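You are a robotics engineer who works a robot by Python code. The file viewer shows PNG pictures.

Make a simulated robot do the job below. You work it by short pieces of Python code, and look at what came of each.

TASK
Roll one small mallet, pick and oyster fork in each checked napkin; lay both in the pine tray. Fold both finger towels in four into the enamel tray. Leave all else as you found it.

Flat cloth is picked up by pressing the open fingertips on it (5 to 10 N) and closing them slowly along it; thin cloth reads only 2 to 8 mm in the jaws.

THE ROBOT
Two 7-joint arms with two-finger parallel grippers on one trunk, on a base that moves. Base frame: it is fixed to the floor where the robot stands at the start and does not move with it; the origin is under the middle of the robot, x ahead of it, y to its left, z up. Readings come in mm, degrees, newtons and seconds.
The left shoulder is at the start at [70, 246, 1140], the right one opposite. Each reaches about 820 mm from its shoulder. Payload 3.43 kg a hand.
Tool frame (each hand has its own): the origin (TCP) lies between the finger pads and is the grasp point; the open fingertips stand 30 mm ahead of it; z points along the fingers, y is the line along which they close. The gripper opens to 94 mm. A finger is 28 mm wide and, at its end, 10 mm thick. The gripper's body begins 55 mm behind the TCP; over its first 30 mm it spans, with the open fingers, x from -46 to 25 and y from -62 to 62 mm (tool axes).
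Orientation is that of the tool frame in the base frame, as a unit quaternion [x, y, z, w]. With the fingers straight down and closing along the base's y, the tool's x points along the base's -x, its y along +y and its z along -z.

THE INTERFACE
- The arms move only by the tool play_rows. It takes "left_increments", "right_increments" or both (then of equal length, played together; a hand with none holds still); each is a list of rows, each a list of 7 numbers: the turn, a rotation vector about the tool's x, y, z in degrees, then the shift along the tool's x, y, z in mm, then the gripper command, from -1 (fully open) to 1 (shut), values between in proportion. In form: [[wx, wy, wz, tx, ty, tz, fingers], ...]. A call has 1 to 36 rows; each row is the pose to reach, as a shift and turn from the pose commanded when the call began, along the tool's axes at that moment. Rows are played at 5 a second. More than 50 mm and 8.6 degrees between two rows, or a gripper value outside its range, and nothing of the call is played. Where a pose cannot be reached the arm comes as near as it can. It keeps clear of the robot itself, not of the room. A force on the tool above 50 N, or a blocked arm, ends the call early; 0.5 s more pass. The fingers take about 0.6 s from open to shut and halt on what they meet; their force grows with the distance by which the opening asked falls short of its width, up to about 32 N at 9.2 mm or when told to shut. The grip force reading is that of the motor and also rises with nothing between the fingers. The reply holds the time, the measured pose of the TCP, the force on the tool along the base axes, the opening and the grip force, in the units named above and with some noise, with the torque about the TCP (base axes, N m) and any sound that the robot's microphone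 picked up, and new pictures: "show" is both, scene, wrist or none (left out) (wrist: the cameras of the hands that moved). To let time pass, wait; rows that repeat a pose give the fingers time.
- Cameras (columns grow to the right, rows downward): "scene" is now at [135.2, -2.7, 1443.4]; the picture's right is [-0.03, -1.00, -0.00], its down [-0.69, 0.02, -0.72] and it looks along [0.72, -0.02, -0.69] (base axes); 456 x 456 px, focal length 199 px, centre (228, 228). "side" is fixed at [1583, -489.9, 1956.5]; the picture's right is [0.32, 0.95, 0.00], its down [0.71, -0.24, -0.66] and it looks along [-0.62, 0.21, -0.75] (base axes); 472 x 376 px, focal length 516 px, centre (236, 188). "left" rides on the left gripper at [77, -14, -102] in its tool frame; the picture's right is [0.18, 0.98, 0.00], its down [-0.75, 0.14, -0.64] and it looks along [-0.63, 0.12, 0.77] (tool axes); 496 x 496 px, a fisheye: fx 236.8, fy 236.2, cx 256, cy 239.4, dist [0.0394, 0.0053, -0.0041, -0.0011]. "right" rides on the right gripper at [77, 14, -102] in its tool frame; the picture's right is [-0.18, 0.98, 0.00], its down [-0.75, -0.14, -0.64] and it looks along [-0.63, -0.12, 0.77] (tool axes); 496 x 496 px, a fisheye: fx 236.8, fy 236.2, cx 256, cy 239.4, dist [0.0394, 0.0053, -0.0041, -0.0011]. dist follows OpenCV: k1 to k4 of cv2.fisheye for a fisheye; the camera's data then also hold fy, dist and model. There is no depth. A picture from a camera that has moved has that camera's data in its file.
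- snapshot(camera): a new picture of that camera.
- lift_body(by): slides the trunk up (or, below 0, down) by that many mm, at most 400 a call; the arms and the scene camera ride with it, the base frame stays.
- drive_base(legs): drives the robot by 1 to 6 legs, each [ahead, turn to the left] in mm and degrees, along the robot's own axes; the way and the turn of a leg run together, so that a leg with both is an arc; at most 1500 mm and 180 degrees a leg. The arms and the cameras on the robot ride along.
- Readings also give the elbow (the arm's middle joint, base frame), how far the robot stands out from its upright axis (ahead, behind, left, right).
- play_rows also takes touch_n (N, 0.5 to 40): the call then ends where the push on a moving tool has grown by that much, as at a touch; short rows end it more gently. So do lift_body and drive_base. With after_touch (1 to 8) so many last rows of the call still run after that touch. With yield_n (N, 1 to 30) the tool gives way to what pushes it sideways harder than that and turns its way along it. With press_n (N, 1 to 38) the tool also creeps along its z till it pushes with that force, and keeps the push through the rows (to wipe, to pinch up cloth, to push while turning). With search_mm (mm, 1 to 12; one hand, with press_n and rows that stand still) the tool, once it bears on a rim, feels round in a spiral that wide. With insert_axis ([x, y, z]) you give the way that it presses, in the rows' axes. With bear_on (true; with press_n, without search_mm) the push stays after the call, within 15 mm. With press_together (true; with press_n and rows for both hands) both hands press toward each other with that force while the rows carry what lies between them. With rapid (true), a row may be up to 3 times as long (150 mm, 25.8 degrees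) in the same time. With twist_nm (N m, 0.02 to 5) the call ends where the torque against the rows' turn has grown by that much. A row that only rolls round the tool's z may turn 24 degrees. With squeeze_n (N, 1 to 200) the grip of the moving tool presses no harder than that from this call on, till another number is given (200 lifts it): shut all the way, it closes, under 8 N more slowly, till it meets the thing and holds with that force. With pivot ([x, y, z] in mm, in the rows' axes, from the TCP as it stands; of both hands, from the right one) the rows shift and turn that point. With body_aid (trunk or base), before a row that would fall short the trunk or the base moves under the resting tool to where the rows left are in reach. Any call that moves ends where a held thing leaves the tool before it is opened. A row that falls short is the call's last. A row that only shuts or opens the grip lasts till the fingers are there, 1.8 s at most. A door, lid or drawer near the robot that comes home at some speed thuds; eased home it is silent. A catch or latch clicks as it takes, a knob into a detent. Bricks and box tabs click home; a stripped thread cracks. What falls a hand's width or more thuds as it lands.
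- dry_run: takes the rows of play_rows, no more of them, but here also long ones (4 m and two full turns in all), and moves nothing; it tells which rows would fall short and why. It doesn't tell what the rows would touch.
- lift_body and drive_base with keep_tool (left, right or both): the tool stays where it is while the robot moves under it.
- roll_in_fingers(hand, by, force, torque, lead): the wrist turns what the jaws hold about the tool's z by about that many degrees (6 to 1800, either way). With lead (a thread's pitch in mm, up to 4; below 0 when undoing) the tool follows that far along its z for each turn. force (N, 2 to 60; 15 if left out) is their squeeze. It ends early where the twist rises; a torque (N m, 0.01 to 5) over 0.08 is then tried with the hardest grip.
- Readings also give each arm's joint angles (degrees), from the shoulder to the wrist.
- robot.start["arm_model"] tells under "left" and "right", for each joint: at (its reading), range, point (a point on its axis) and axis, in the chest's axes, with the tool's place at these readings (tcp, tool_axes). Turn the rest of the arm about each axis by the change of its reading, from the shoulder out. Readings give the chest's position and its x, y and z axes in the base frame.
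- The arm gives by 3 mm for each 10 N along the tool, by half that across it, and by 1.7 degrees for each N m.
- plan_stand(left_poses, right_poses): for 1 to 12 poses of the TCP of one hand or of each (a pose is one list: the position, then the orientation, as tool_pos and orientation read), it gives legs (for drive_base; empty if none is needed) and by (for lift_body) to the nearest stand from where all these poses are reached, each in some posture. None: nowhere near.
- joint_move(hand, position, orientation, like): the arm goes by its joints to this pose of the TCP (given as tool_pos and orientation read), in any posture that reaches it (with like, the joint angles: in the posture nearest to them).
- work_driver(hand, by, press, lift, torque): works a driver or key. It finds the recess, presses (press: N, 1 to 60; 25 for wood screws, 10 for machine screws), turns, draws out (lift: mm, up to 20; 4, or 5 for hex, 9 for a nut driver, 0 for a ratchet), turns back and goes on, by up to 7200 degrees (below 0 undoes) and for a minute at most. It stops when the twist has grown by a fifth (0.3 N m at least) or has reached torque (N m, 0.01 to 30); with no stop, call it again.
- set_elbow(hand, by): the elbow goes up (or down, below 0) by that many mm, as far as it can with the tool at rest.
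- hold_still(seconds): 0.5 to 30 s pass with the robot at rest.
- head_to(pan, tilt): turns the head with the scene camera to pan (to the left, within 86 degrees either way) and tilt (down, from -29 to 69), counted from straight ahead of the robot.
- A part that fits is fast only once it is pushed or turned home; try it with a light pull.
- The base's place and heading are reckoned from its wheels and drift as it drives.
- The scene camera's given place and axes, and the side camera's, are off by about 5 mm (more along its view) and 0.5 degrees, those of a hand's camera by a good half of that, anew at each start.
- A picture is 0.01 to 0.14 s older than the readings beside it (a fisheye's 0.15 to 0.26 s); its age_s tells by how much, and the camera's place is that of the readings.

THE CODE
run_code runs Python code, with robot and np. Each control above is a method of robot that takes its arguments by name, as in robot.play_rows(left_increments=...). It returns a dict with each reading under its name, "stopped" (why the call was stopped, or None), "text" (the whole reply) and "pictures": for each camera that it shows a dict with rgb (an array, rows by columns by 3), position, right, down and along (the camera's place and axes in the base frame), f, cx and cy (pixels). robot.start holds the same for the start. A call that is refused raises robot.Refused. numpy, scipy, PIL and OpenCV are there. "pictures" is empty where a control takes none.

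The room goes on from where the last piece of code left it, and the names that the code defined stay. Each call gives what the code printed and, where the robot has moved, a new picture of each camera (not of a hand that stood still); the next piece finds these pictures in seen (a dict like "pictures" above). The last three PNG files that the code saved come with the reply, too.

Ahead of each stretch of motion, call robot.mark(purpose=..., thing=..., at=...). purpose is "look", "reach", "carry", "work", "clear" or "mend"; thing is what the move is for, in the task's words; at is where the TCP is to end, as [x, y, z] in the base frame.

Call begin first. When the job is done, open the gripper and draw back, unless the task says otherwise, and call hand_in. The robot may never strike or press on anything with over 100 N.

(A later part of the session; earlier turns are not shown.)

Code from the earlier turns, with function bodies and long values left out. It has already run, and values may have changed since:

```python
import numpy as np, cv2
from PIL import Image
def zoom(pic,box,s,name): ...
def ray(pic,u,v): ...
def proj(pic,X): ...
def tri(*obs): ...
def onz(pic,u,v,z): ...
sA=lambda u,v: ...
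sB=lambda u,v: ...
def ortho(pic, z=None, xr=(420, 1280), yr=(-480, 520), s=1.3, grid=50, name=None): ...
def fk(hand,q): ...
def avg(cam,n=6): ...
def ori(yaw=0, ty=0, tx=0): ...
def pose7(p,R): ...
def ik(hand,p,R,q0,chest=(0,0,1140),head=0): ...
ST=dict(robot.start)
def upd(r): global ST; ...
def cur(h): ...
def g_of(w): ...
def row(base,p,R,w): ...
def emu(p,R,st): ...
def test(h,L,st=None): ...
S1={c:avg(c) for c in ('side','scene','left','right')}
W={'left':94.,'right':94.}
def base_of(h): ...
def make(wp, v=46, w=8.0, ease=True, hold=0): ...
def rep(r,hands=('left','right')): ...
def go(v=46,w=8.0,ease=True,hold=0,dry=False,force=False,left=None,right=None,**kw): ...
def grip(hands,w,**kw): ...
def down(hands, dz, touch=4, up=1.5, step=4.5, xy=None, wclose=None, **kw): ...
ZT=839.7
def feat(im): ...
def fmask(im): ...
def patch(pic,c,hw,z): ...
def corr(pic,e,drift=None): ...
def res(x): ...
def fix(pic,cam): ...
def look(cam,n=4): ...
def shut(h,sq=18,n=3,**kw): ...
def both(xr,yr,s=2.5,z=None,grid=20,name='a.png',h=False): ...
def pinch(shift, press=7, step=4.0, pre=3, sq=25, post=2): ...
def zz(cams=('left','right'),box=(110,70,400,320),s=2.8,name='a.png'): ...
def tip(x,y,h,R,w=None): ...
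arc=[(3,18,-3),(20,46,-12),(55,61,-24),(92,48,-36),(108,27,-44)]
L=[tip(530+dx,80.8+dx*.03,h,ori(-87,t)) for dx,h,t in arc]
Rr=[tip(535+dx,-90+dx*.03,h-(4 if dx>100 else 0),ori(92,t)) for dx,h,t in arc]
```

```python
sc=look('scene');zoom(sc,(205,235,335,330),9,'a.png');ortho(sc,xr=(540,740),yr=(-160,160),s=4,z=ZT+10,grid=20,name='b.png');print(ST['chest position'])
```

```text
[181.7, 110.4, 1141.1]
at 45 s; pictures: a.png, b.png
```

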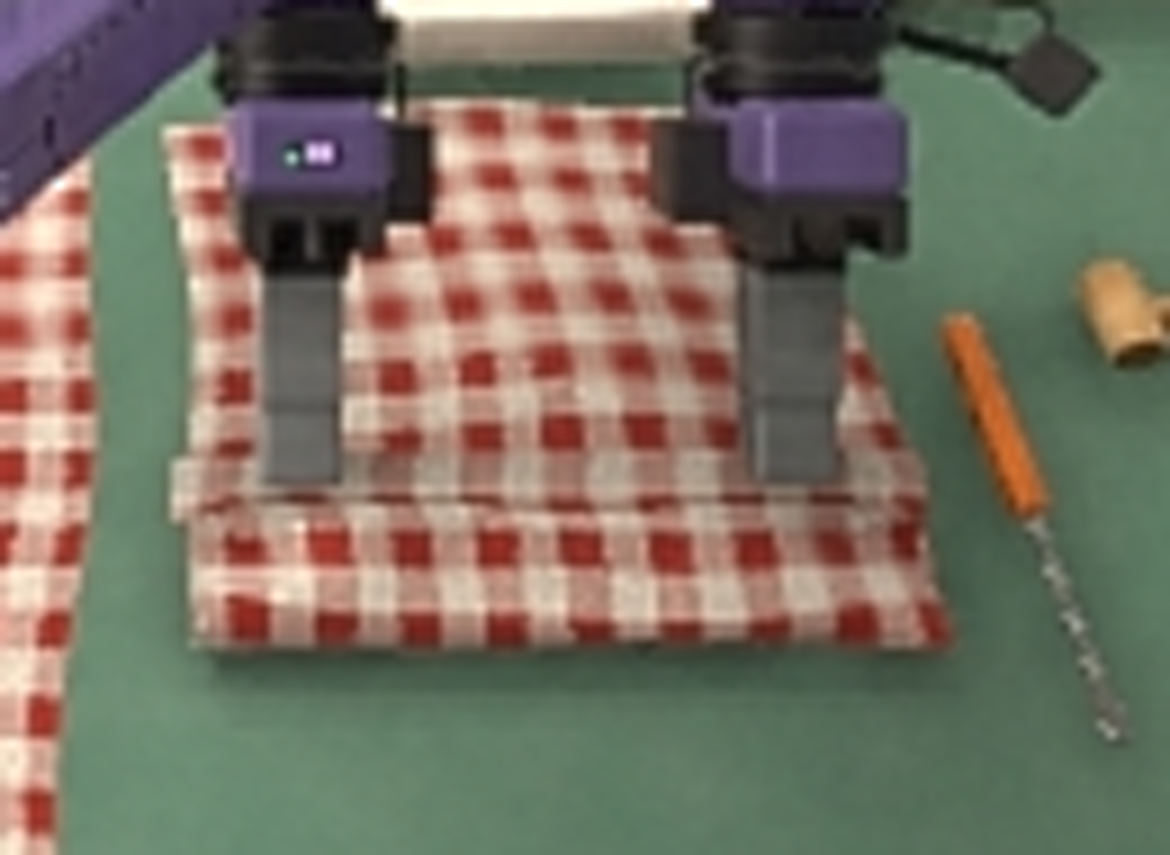

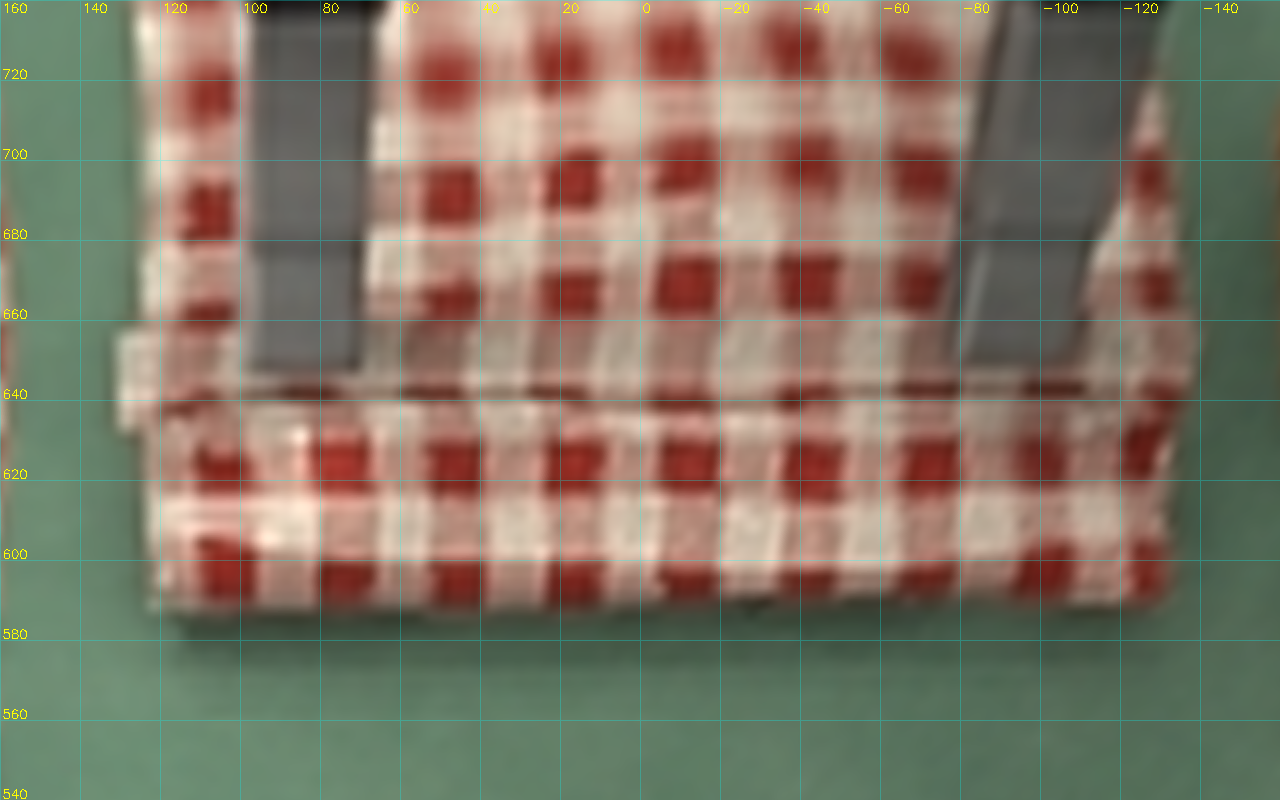

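```python
for (xl,yl,tx) in [(803,84,0),(802,95,0),(802,95,-6),(798,100,0)]:
    print(xl,yl,tx);go(left=[tip(655,85,36,ori(-87,-28),16),tip(740,90,60,ori(-86,-3,tx),34),tip(xl-5,yl,35,ori(-85,0,tx),34),tip(xl,yl,4,ori(-85,0,tx),34)],
     right=[tip(662,-87,33,ori(92,-28),16),tip(745,-88,60,ori(92,-3),34),tip(803,-90,35,ori(90),34),tip(808,-90,4,ori(90),34)],dry=True)
ortho(fix(S1['left'],'left'),xr=(760,1100),yr=(-160,300),s=3,z=ZT+1,grid=20,name='a.png');
```

```text
803 84 0
9 left hand would fall short: row 8, 9 (row 8: joint 2 at its end (1 is at the shoulder); short by 7.0 mm and 0.0 degrees; the last pose is in reach with the trunk moved by -50.0 mm; with body_aid the robot looks for a place from which the rows are in reach)
802 95 0
9 every row is in reach
802 95 -6
9 every row is in reach
798 100 0
9 every row is in reach
at 45 s; pictures: scene, side, a.png
```

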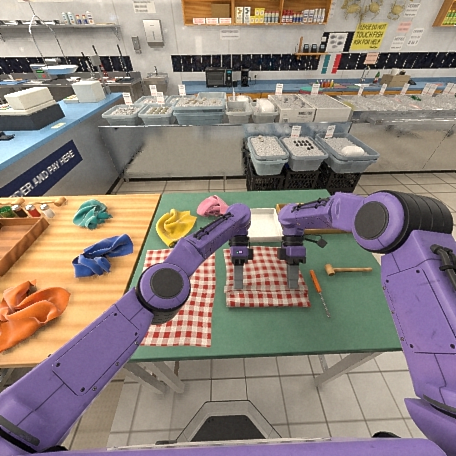

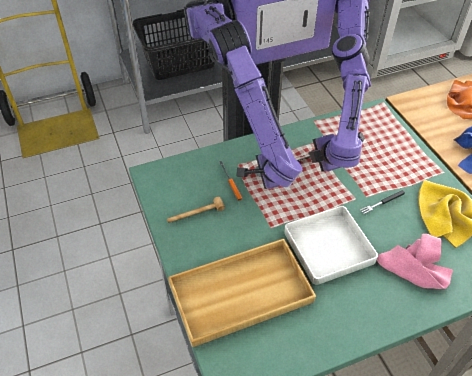

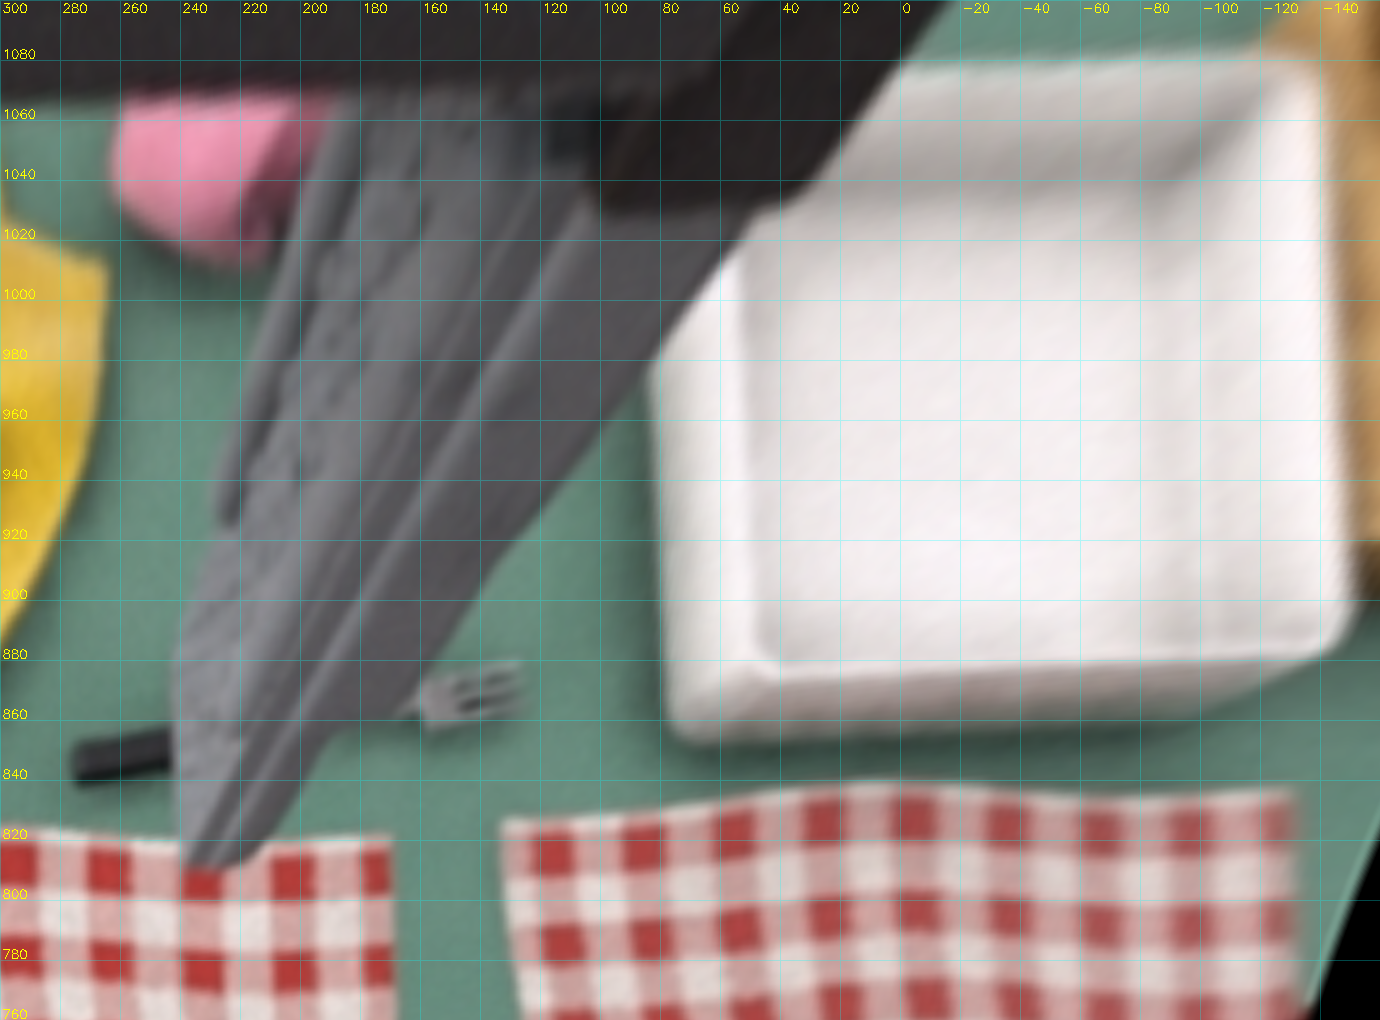

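```python
robot.mark(purpose='clear',thing='checked napkin, near edge',at=[680,-87,900])
grip(['left','right'],13)
robot.mark(purpose='reach',thing='checked napkin, far edge',at=[810,-90,874])
go(left=[tip(657,85,33,ori(-87,-28),14),tip(740,92,55,ori(-86,-3),30),tip(799,97,32,ori(-85),32),tip(804,97,4.5,ori(-85),32)],
     right=[tip(663,-87,30,ori(92,-28),14),tip(745,-88,55,ori(92,-3),30),tip(805,-90,32,ori(91),32),tip(810,-90,4.5,ori(91),32)],v=36,w=6)
zz(box=(60,60,440,320),s=2.1)
sc=look('scene');zoom(sc,(205,235,335,330),9,'b.png')
```

```text
t 45.3 stopped None
  left [659.6  85.3 885.9] z [-0.69  0.   -0.72] y [ 0.72  0.06 -0.69] F [-1.9, -1.9, 2.3] w 13.0 gf 0.0 q [  82.  -22.   61.   14.   19. -150.   10.]
  right [665.1 -87.8 882.4] z [-0.69  0.   -0.73] y [-0.72 -0.03  0.69] F [-0.2, -0.8, 0.0] w 13.0 gf 0.0 q [ 114.    5.   10.   69.   28. -108.  -48.]
  > left joints allow a turn about the tool's z of: [0.0, 0.0]
  > right joints allow a turn about the tool's z of: [230.0, -190.0]
t 48.1 stopped None
  left [804.2  96.3 874.3] z [-0. -0. -1.] y [ 1.    0.08 -0.  ] F [-2.7, 0.7, 0.5] w 32.0 gf 0.0 q [ 86. -22.  56.  12. -30. -96. -27.]
  right [809.9 -89.4 873.7] z [-0.01 -0.   -1.  ] y [-1.   -0.02  0.01] F [0.2, -0.1, 0.4] w 31.8 gf 0.1 q [117.   3.   8.  66.   6. -61. -64.]
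  > left joints allow a turn about the tool's z of: [10.0, -10.0]
  > right joints allow a turn about the tool's z of: [260.0, -140.0]
at 48 s; pictures: scene, right, left, side, a.png, b.png
```

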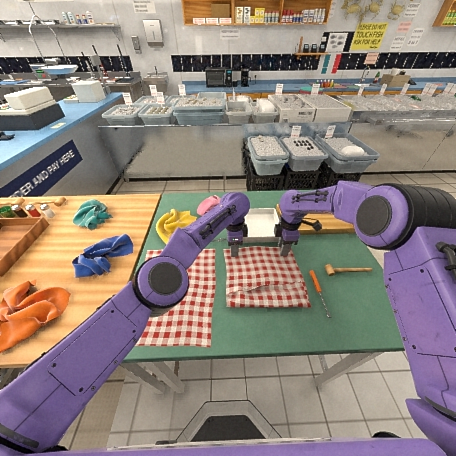

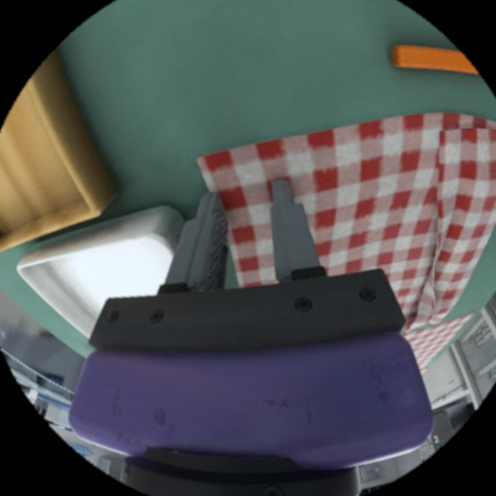

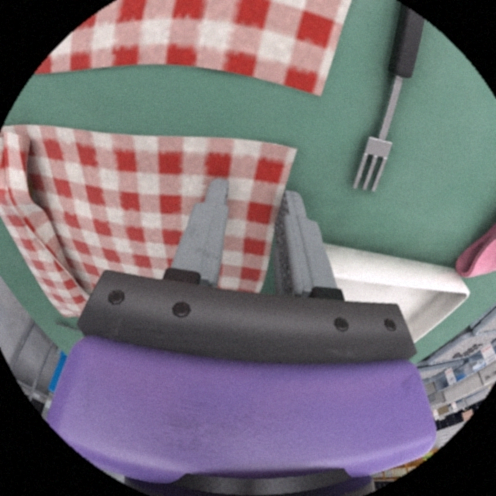

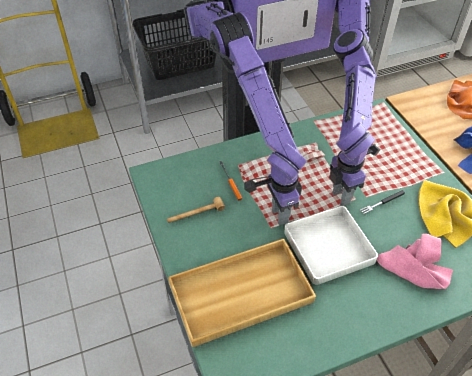

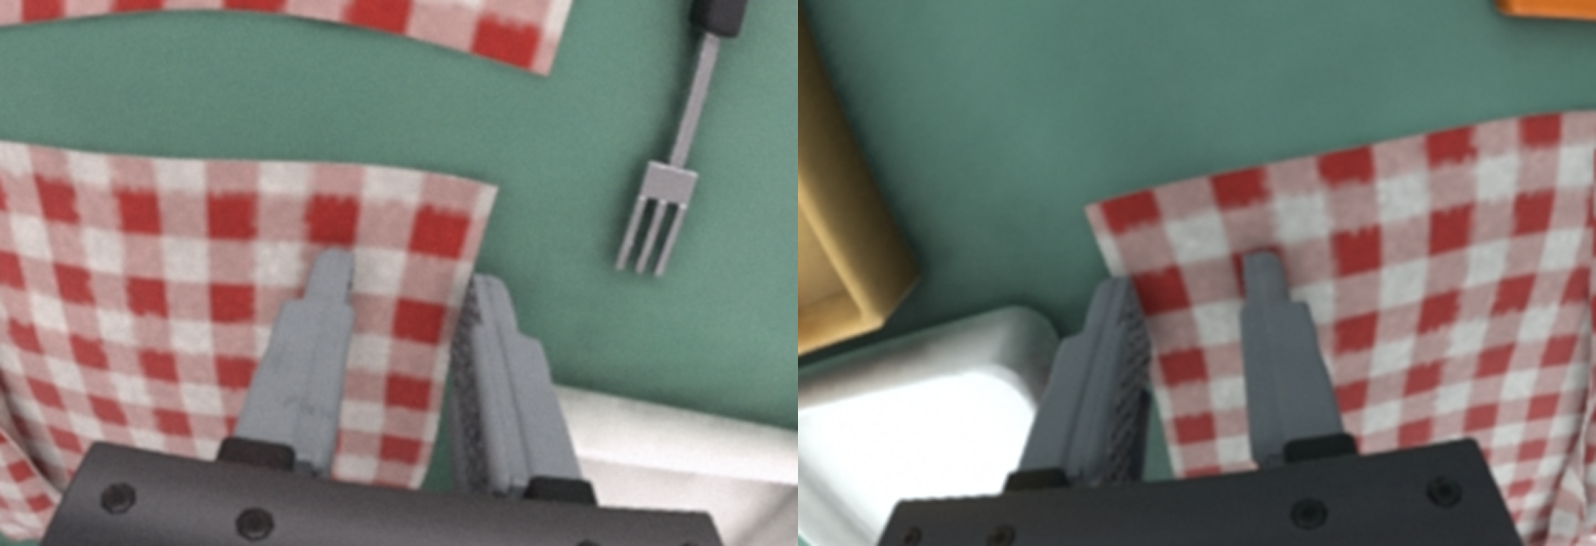

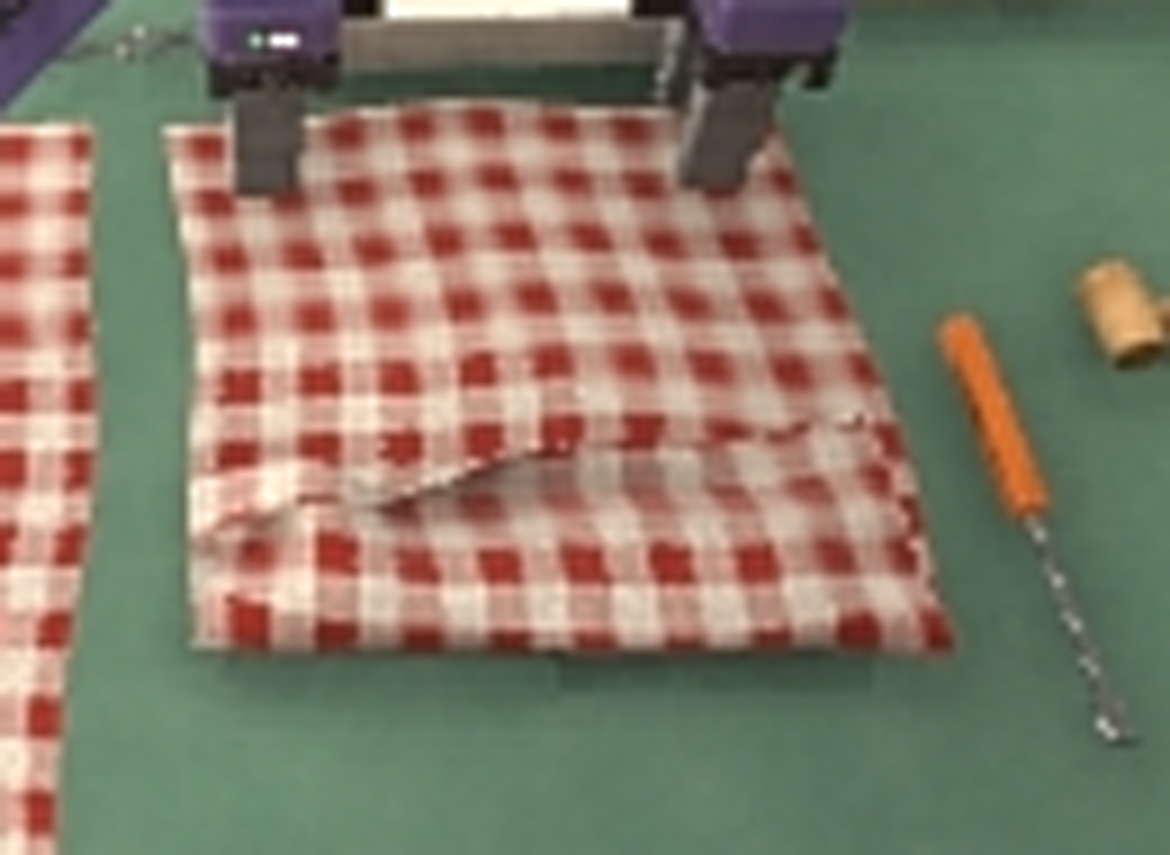

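```python
def pinch(shift,press=7,step=4.,pre=3,sq=25,post=2,off=None):
    a={};n=int(np.ceil(max(W[h] for h in shift)/step))
    for h,sv in shift.items():
        p0,R=cur(h);d=R.T@np.r_[sv,0.];w0=W[h]
        o=R.T@np.r_[off[h],0.] if off and h in off else np.zeros(3)
        rows=[[0,0,0,*[float(x) for x in o],g_of(w0)]]*pre
        for i in range(1,n+1): rows.append([0,0,0,*[float(x) for x in o+d*i/n],g_of(w0*(1-i/n))])
        a[h+'_increments']=rows+[rows[-1]]*post
    r=upd(robot.play_rows(**a,press_n=press,squeeze_n=sq))
    for h in shift: W[h]=0
    rep(r,list(shift));return r
robot.mark(purpose='work',thing='checked napkin: pinch the far edge',at=[796,-90,870])
r=pinch({'left':(-10,-1),'right':(-10,0)},off={'left':(-4.5,0),'right':(-2.5,0)})
zz(box=(60,60,440,320),s=2.1)
```

```text
t 50.9 stopped None
  left [789.8  95.6 871. ] z [ 0. -0. -1.] y [ 1.    0.09 -0.  ] F [-0.3, 0.4, 7.1] w 1.8 gf 31.6 q [ 93. -14.  55.  32. -31. -88. -21.]
  right [797.8 -89.1 870.6] z [-0.  0. -1.] y [-1.   -0.01  0.  ] F [0.7, 1.3, 6.7] w 1.8 gf 32.4 q [119.   4.   8.  70.   5. -58. -65.]
  > left joints allow a turn about the tool's z of: [160.0, -200.0]
  > right joints allow a turn about the tool's z of: [230.0, -140.0]
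at 51 s; pictures: scene, right, left, side, a.png
```

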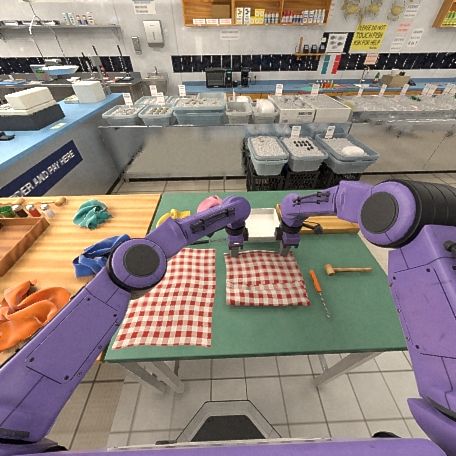

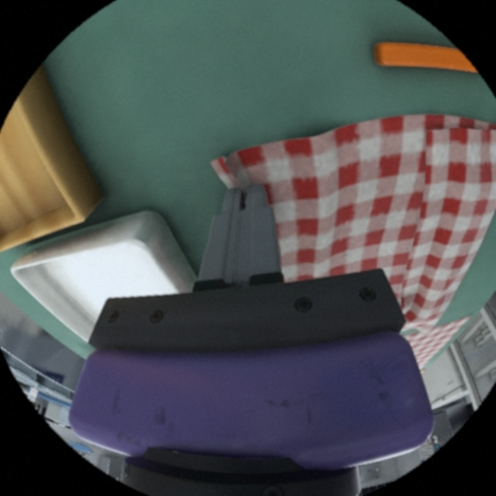

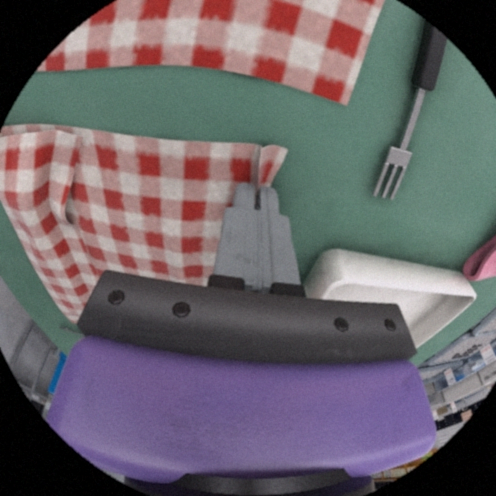

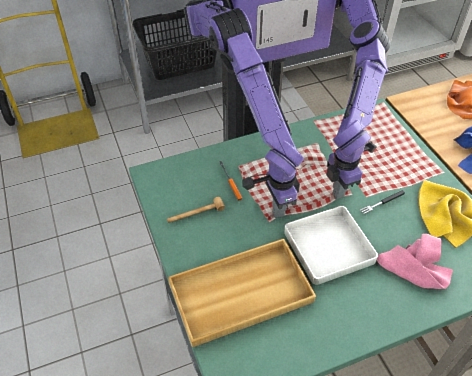

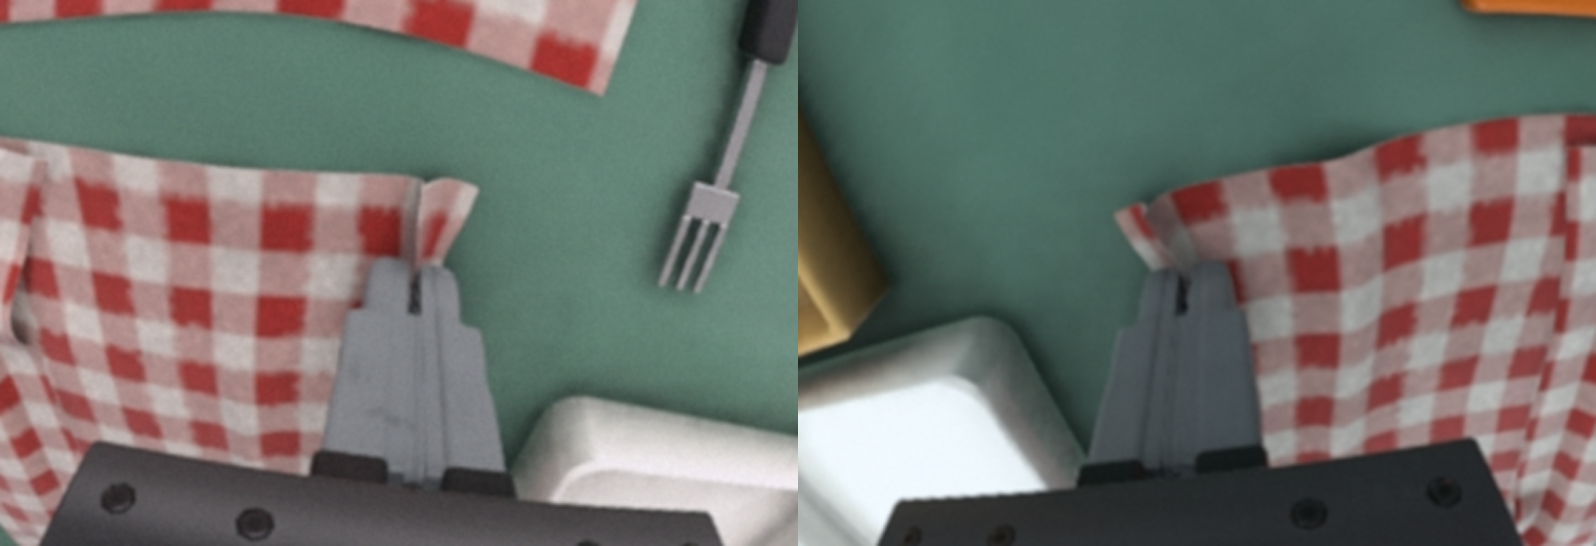

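```python
arc=[(-5,25,2),(-40,100,6),(-110,148,6),(-190,152,2),(-262,108,-8),(-300,45,-13),(-306,14,-14)]
L=[tip(790+dx,96+dx*.035,h,ori(-86,t if dx>-200 else 0)) for dx,h,t in arc]
Rr=[tip(797+dx,-89+dx*.035,h,ori(91.5,t)) for dx,h,t in arc]
robot.mark(purpose='work',thing='checked napkin: wind the far end over the bundle',at=[float(v) for v in Rr[-1][0]])
go(left=L,right=Rr,v=32,w=6)
zz(box=(60,60,440,320),s=2.1)
zoom(avg('side'),(210,100,370,240),6,'b.png');both((450,700),(-160,160),s=2.5,z=ZT+10,h=True,name='c.png')
```

```text
t 54.8 stopped None
  left [483.2  85.8 880.3] z [ 0.  0. -1.] y [1.   0.07 0.  ] F [-2.4, -0.4, 0.7] w 1.8 gf 32.1 q [129.  -5.  54. 118. -49. -49.  22.]
  right [ 498.1 -101.1  878.2] z [-0.24 -0.   -0.97] y [-0.97 -0.03  0.24] F [-0.3, 0.5, 0.3] w 1.8 gf 32.2 q [149.  13.   7. 136. -18. -37. -53.]
  > left joints allow a turn about the tool's z of: [220.0, -60.0]
  > right joints allow a turn about the tool's z of: [140.0, -170.0]
at 55 s; pictures: scene, right, left, side, a.png, b.png, c.png
```

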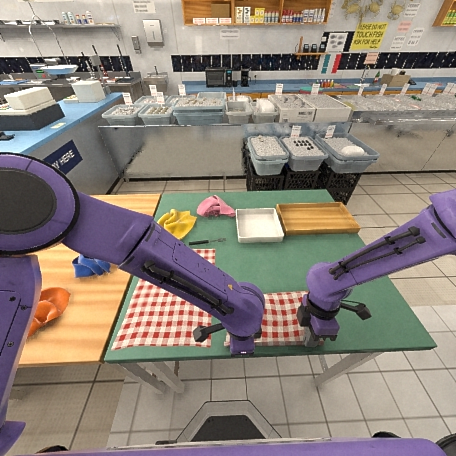

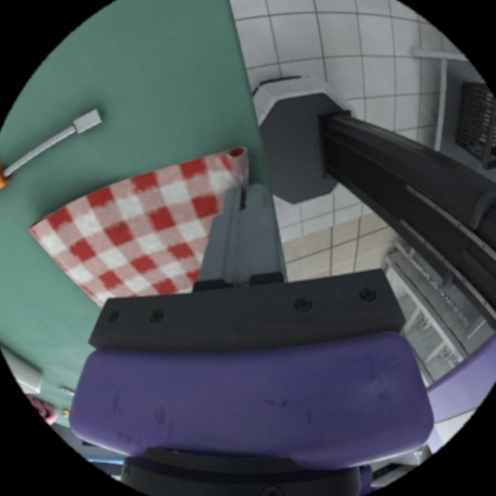

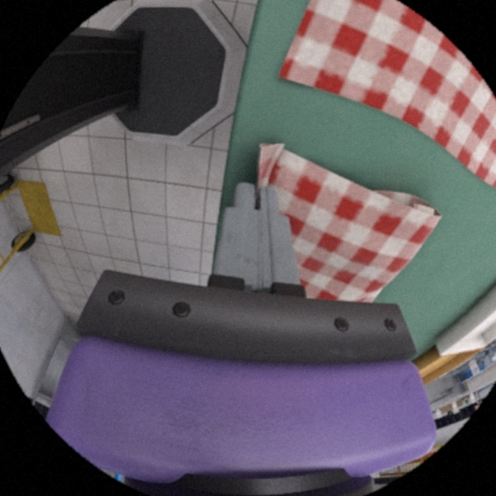

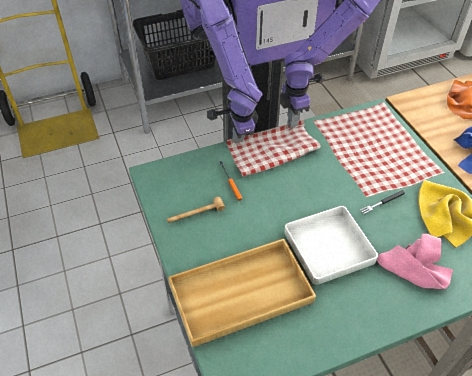

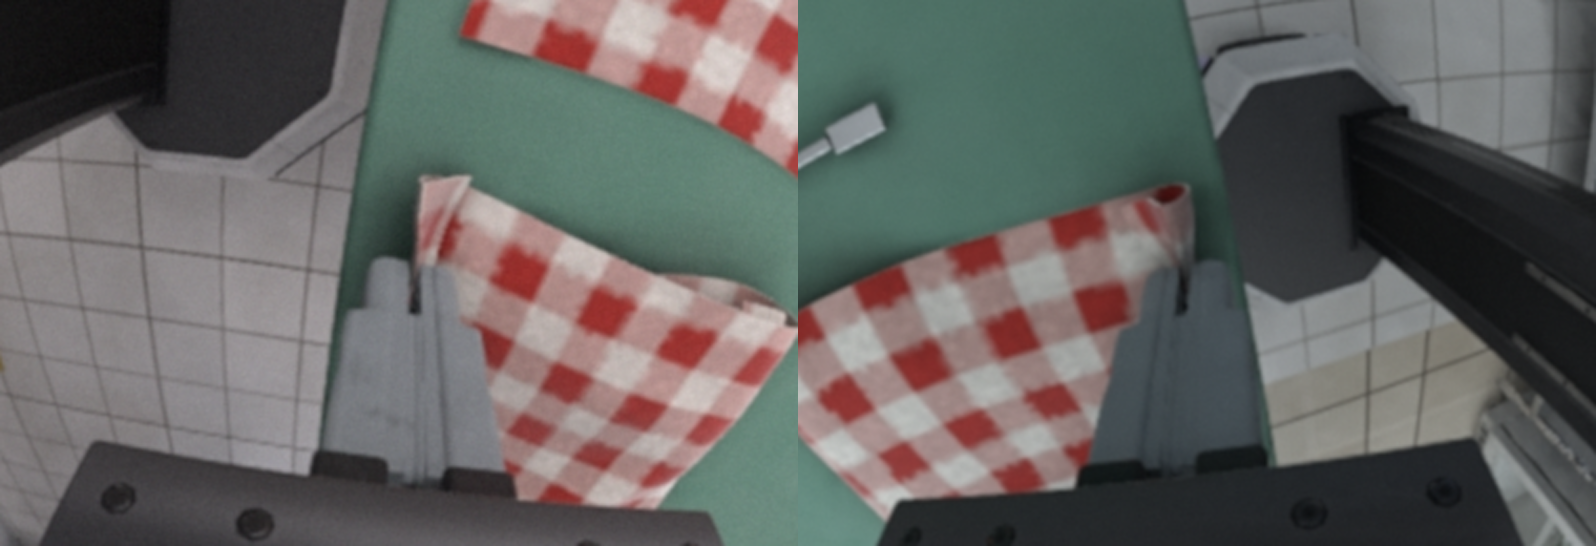

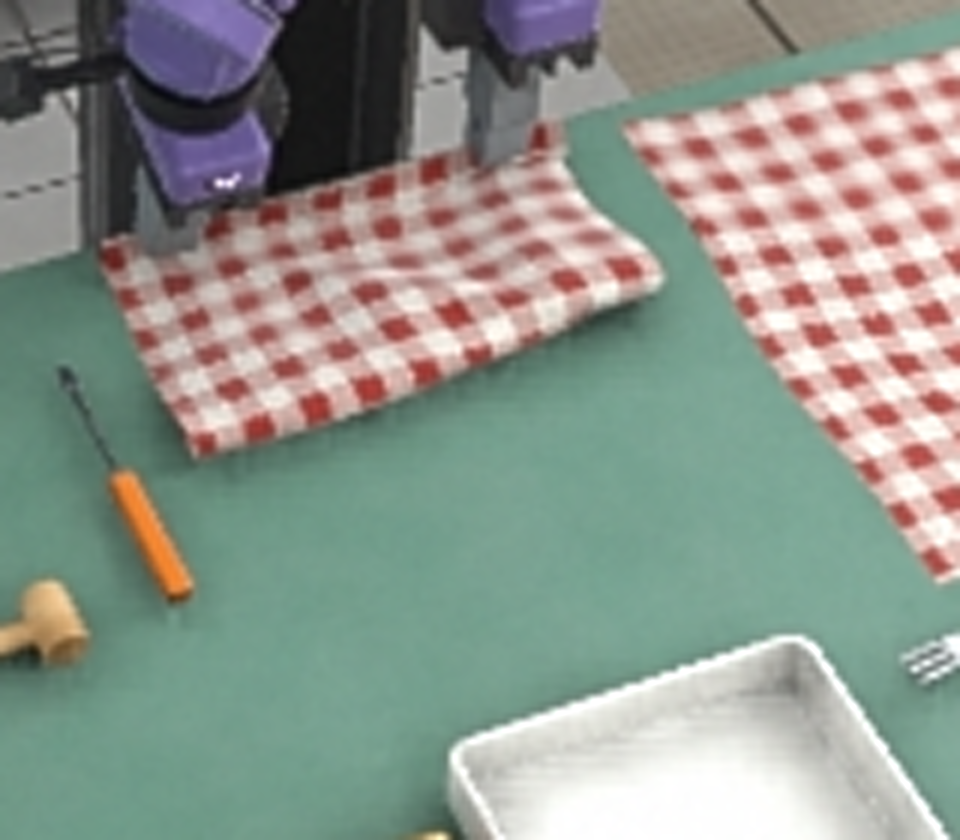

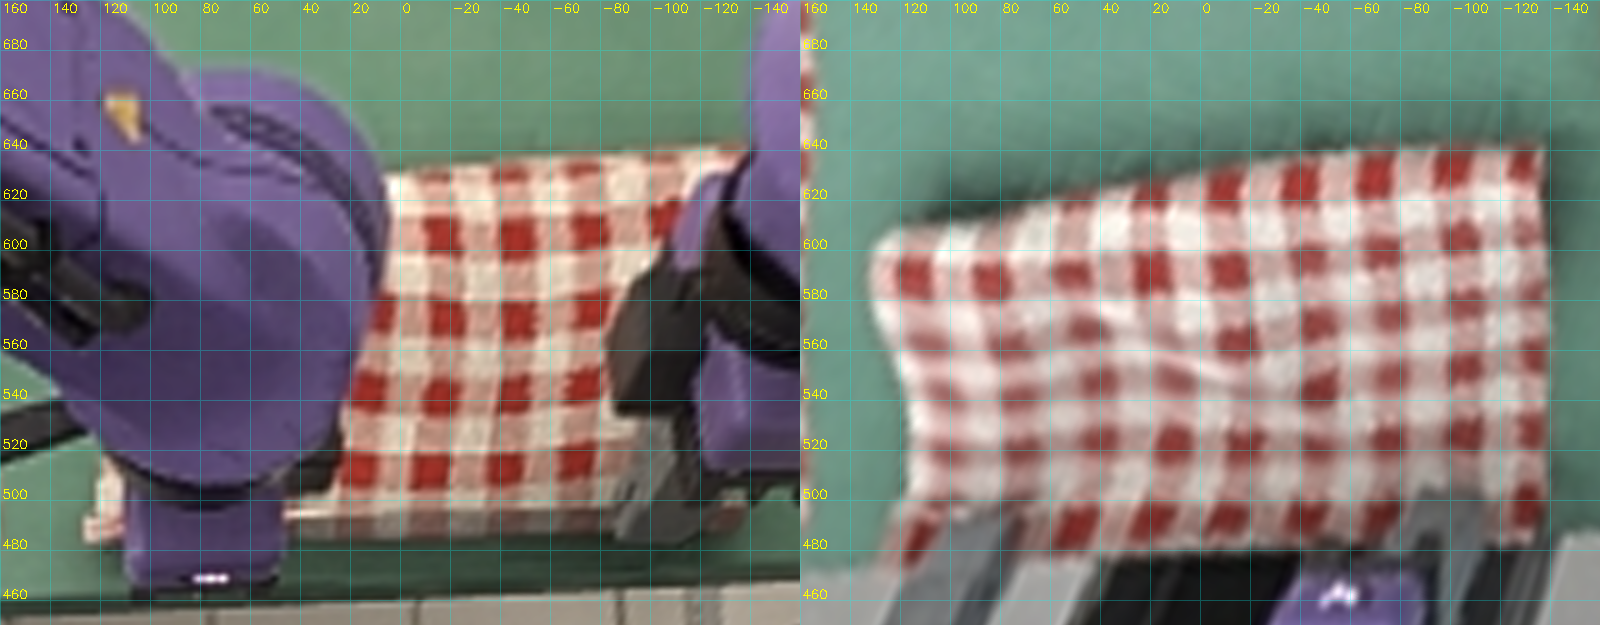

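```python
print(cur('left')[0],cur('right')[0],W,ST['t'])
zoom(avg('side'),(120,100,370,250),5,'a.png')
l=look('left');rr=look('right')
a=ortho(l,xr=(450,690),yr=(-40,170),s=3.3,z=ZT+12,grid=20);b=ortho(rr,xr=(450,690),yr=(-210,0),s=3.3,z=ZT+12,grid=20)
Image.fromarray(np.hstack([a,b])).save('b.png')
```

```text
[483.2  85.8 880.3] [ 498.1 -101.1  878.2] {'left': np.float64(0.0), 'right': np.float64(0.0)} 54.8
at 55 s; pictures: a.png, b.png
```

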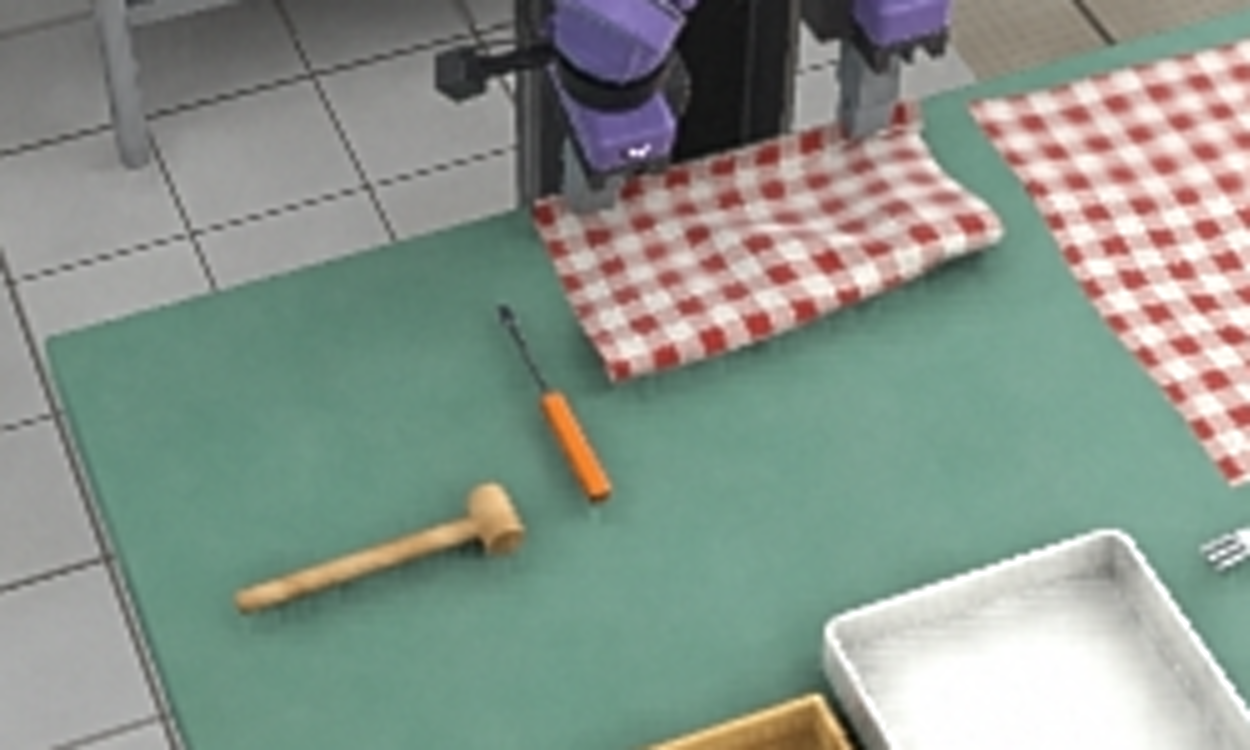

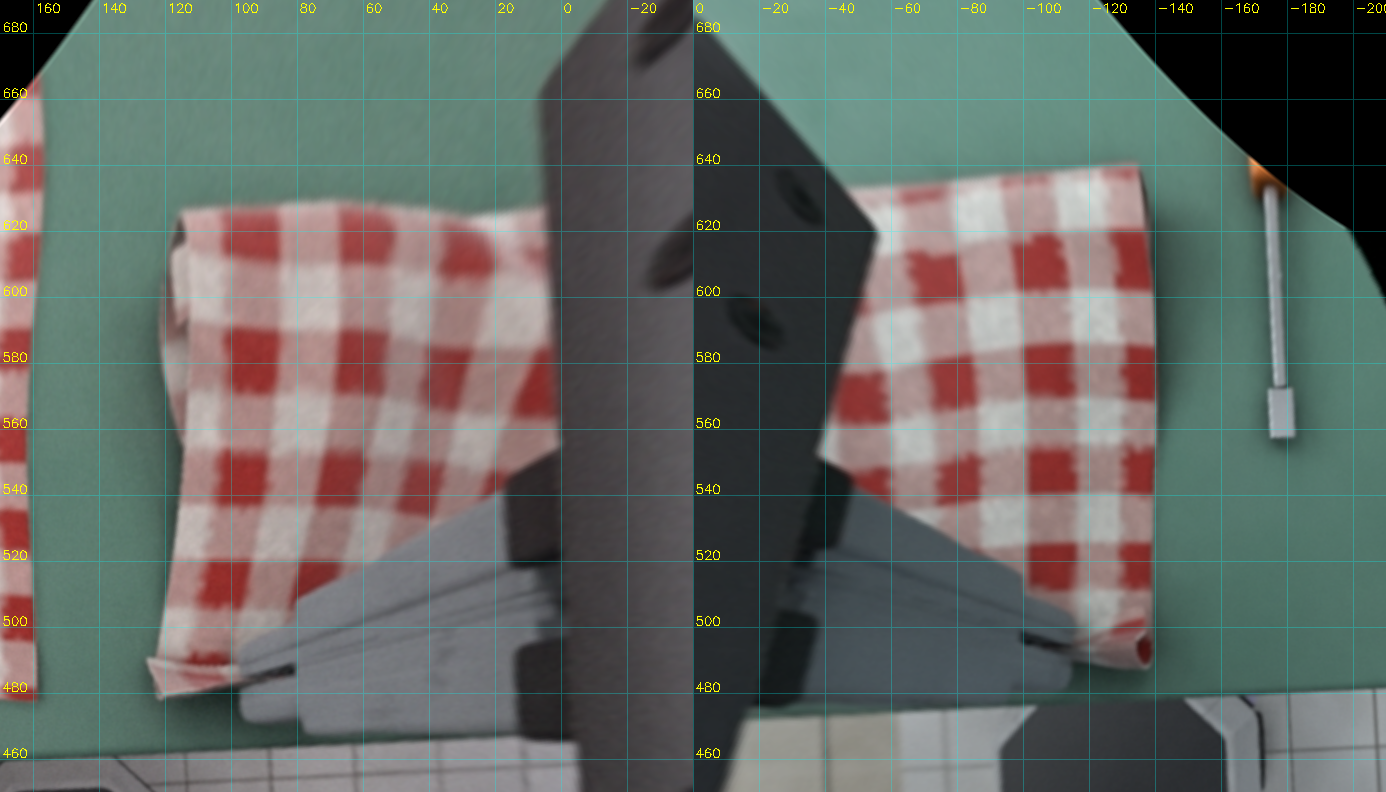

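```python
robot.mark(purpose='clear',thing='checked napkin, far edge',at=[500,-100,905])
grip(['left','right'],14)
robot.mark(purpose='reach',thing='napkin roll',at=[610,-62,873])
go(left=[tip(480,86,40,ori(-86,0),16),tip(535,82,68,ori(-85),55),tip(595,78,55,ori(-84),74)],
   right=[tip(490,-100,38,ori(92,-14),16),tip(548,-80,68,ori(94,-5),55),tip(611,-62,55,ori(96),74)],v=40,w=6)
l=look('left');rr=look('right')
a=ortho(l,xr=(440,690),yr=(-40,170),s=3.3,z=ZT+15,grid=20);b=ortho(rr,xr=(440,690),yr=(-190,20),s=3.3,z=ZT+12,grid=20)
Image.fromarray(np.hstack([a,b])).save('a.png');zz(box=(60,40,440,320),s=2.1,name='b.png')
```

```text
t 55.4 stopped None
  left [484.   86.  880.2] z [ 0.  0. -1.] y [1.   0.07 0.  ] F [-2.7, 0.8, 0.3] w 13.8 gf 0.0 q [129.  -5.  54. 118. -49. -49.  21.]
  right [ 497.8 -101.3  878.6] z [-0.24 -0.   -0.97] y [-0.97 -0.03  0.24] F [-0.1, -0.4, -0.3] w 13.8 gf 0.0 q [149.  13.   7. 136. -18. -37. -53.]
  > left joints allow a turn about the tool's z of: [220.0, -60.0]
  > right joints allow a turn about the tool's z of: [140.0, -170.0]
t 57.2 stopped None
  left [595.1  77.8 924.8] z [-0.  0. -1.] y [ 0.99  0.1  -0.  ] F [-2.7, 1.2, 0.1] w 72.2 gf 0.1 q [123.   0.  55.  98. -37. -66.   8.]
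  right [610.8 -61.2 924.7] z [-0. -0. -1.] y [-0.99 -0.1   0.  ] F [-0.2, -0.2, -0.2] w 72.5 gf 0.0 q [151.   9.  14. 122. -17. -40. -52.]
  > left joints allow a turn about the tool's z of: [210.0, -90.0]
  > right joints allow a turn about the tool's z of: [130.0, -160.0]
at 57 s; pictures: scene, right, left, side, a.png, b.png
```

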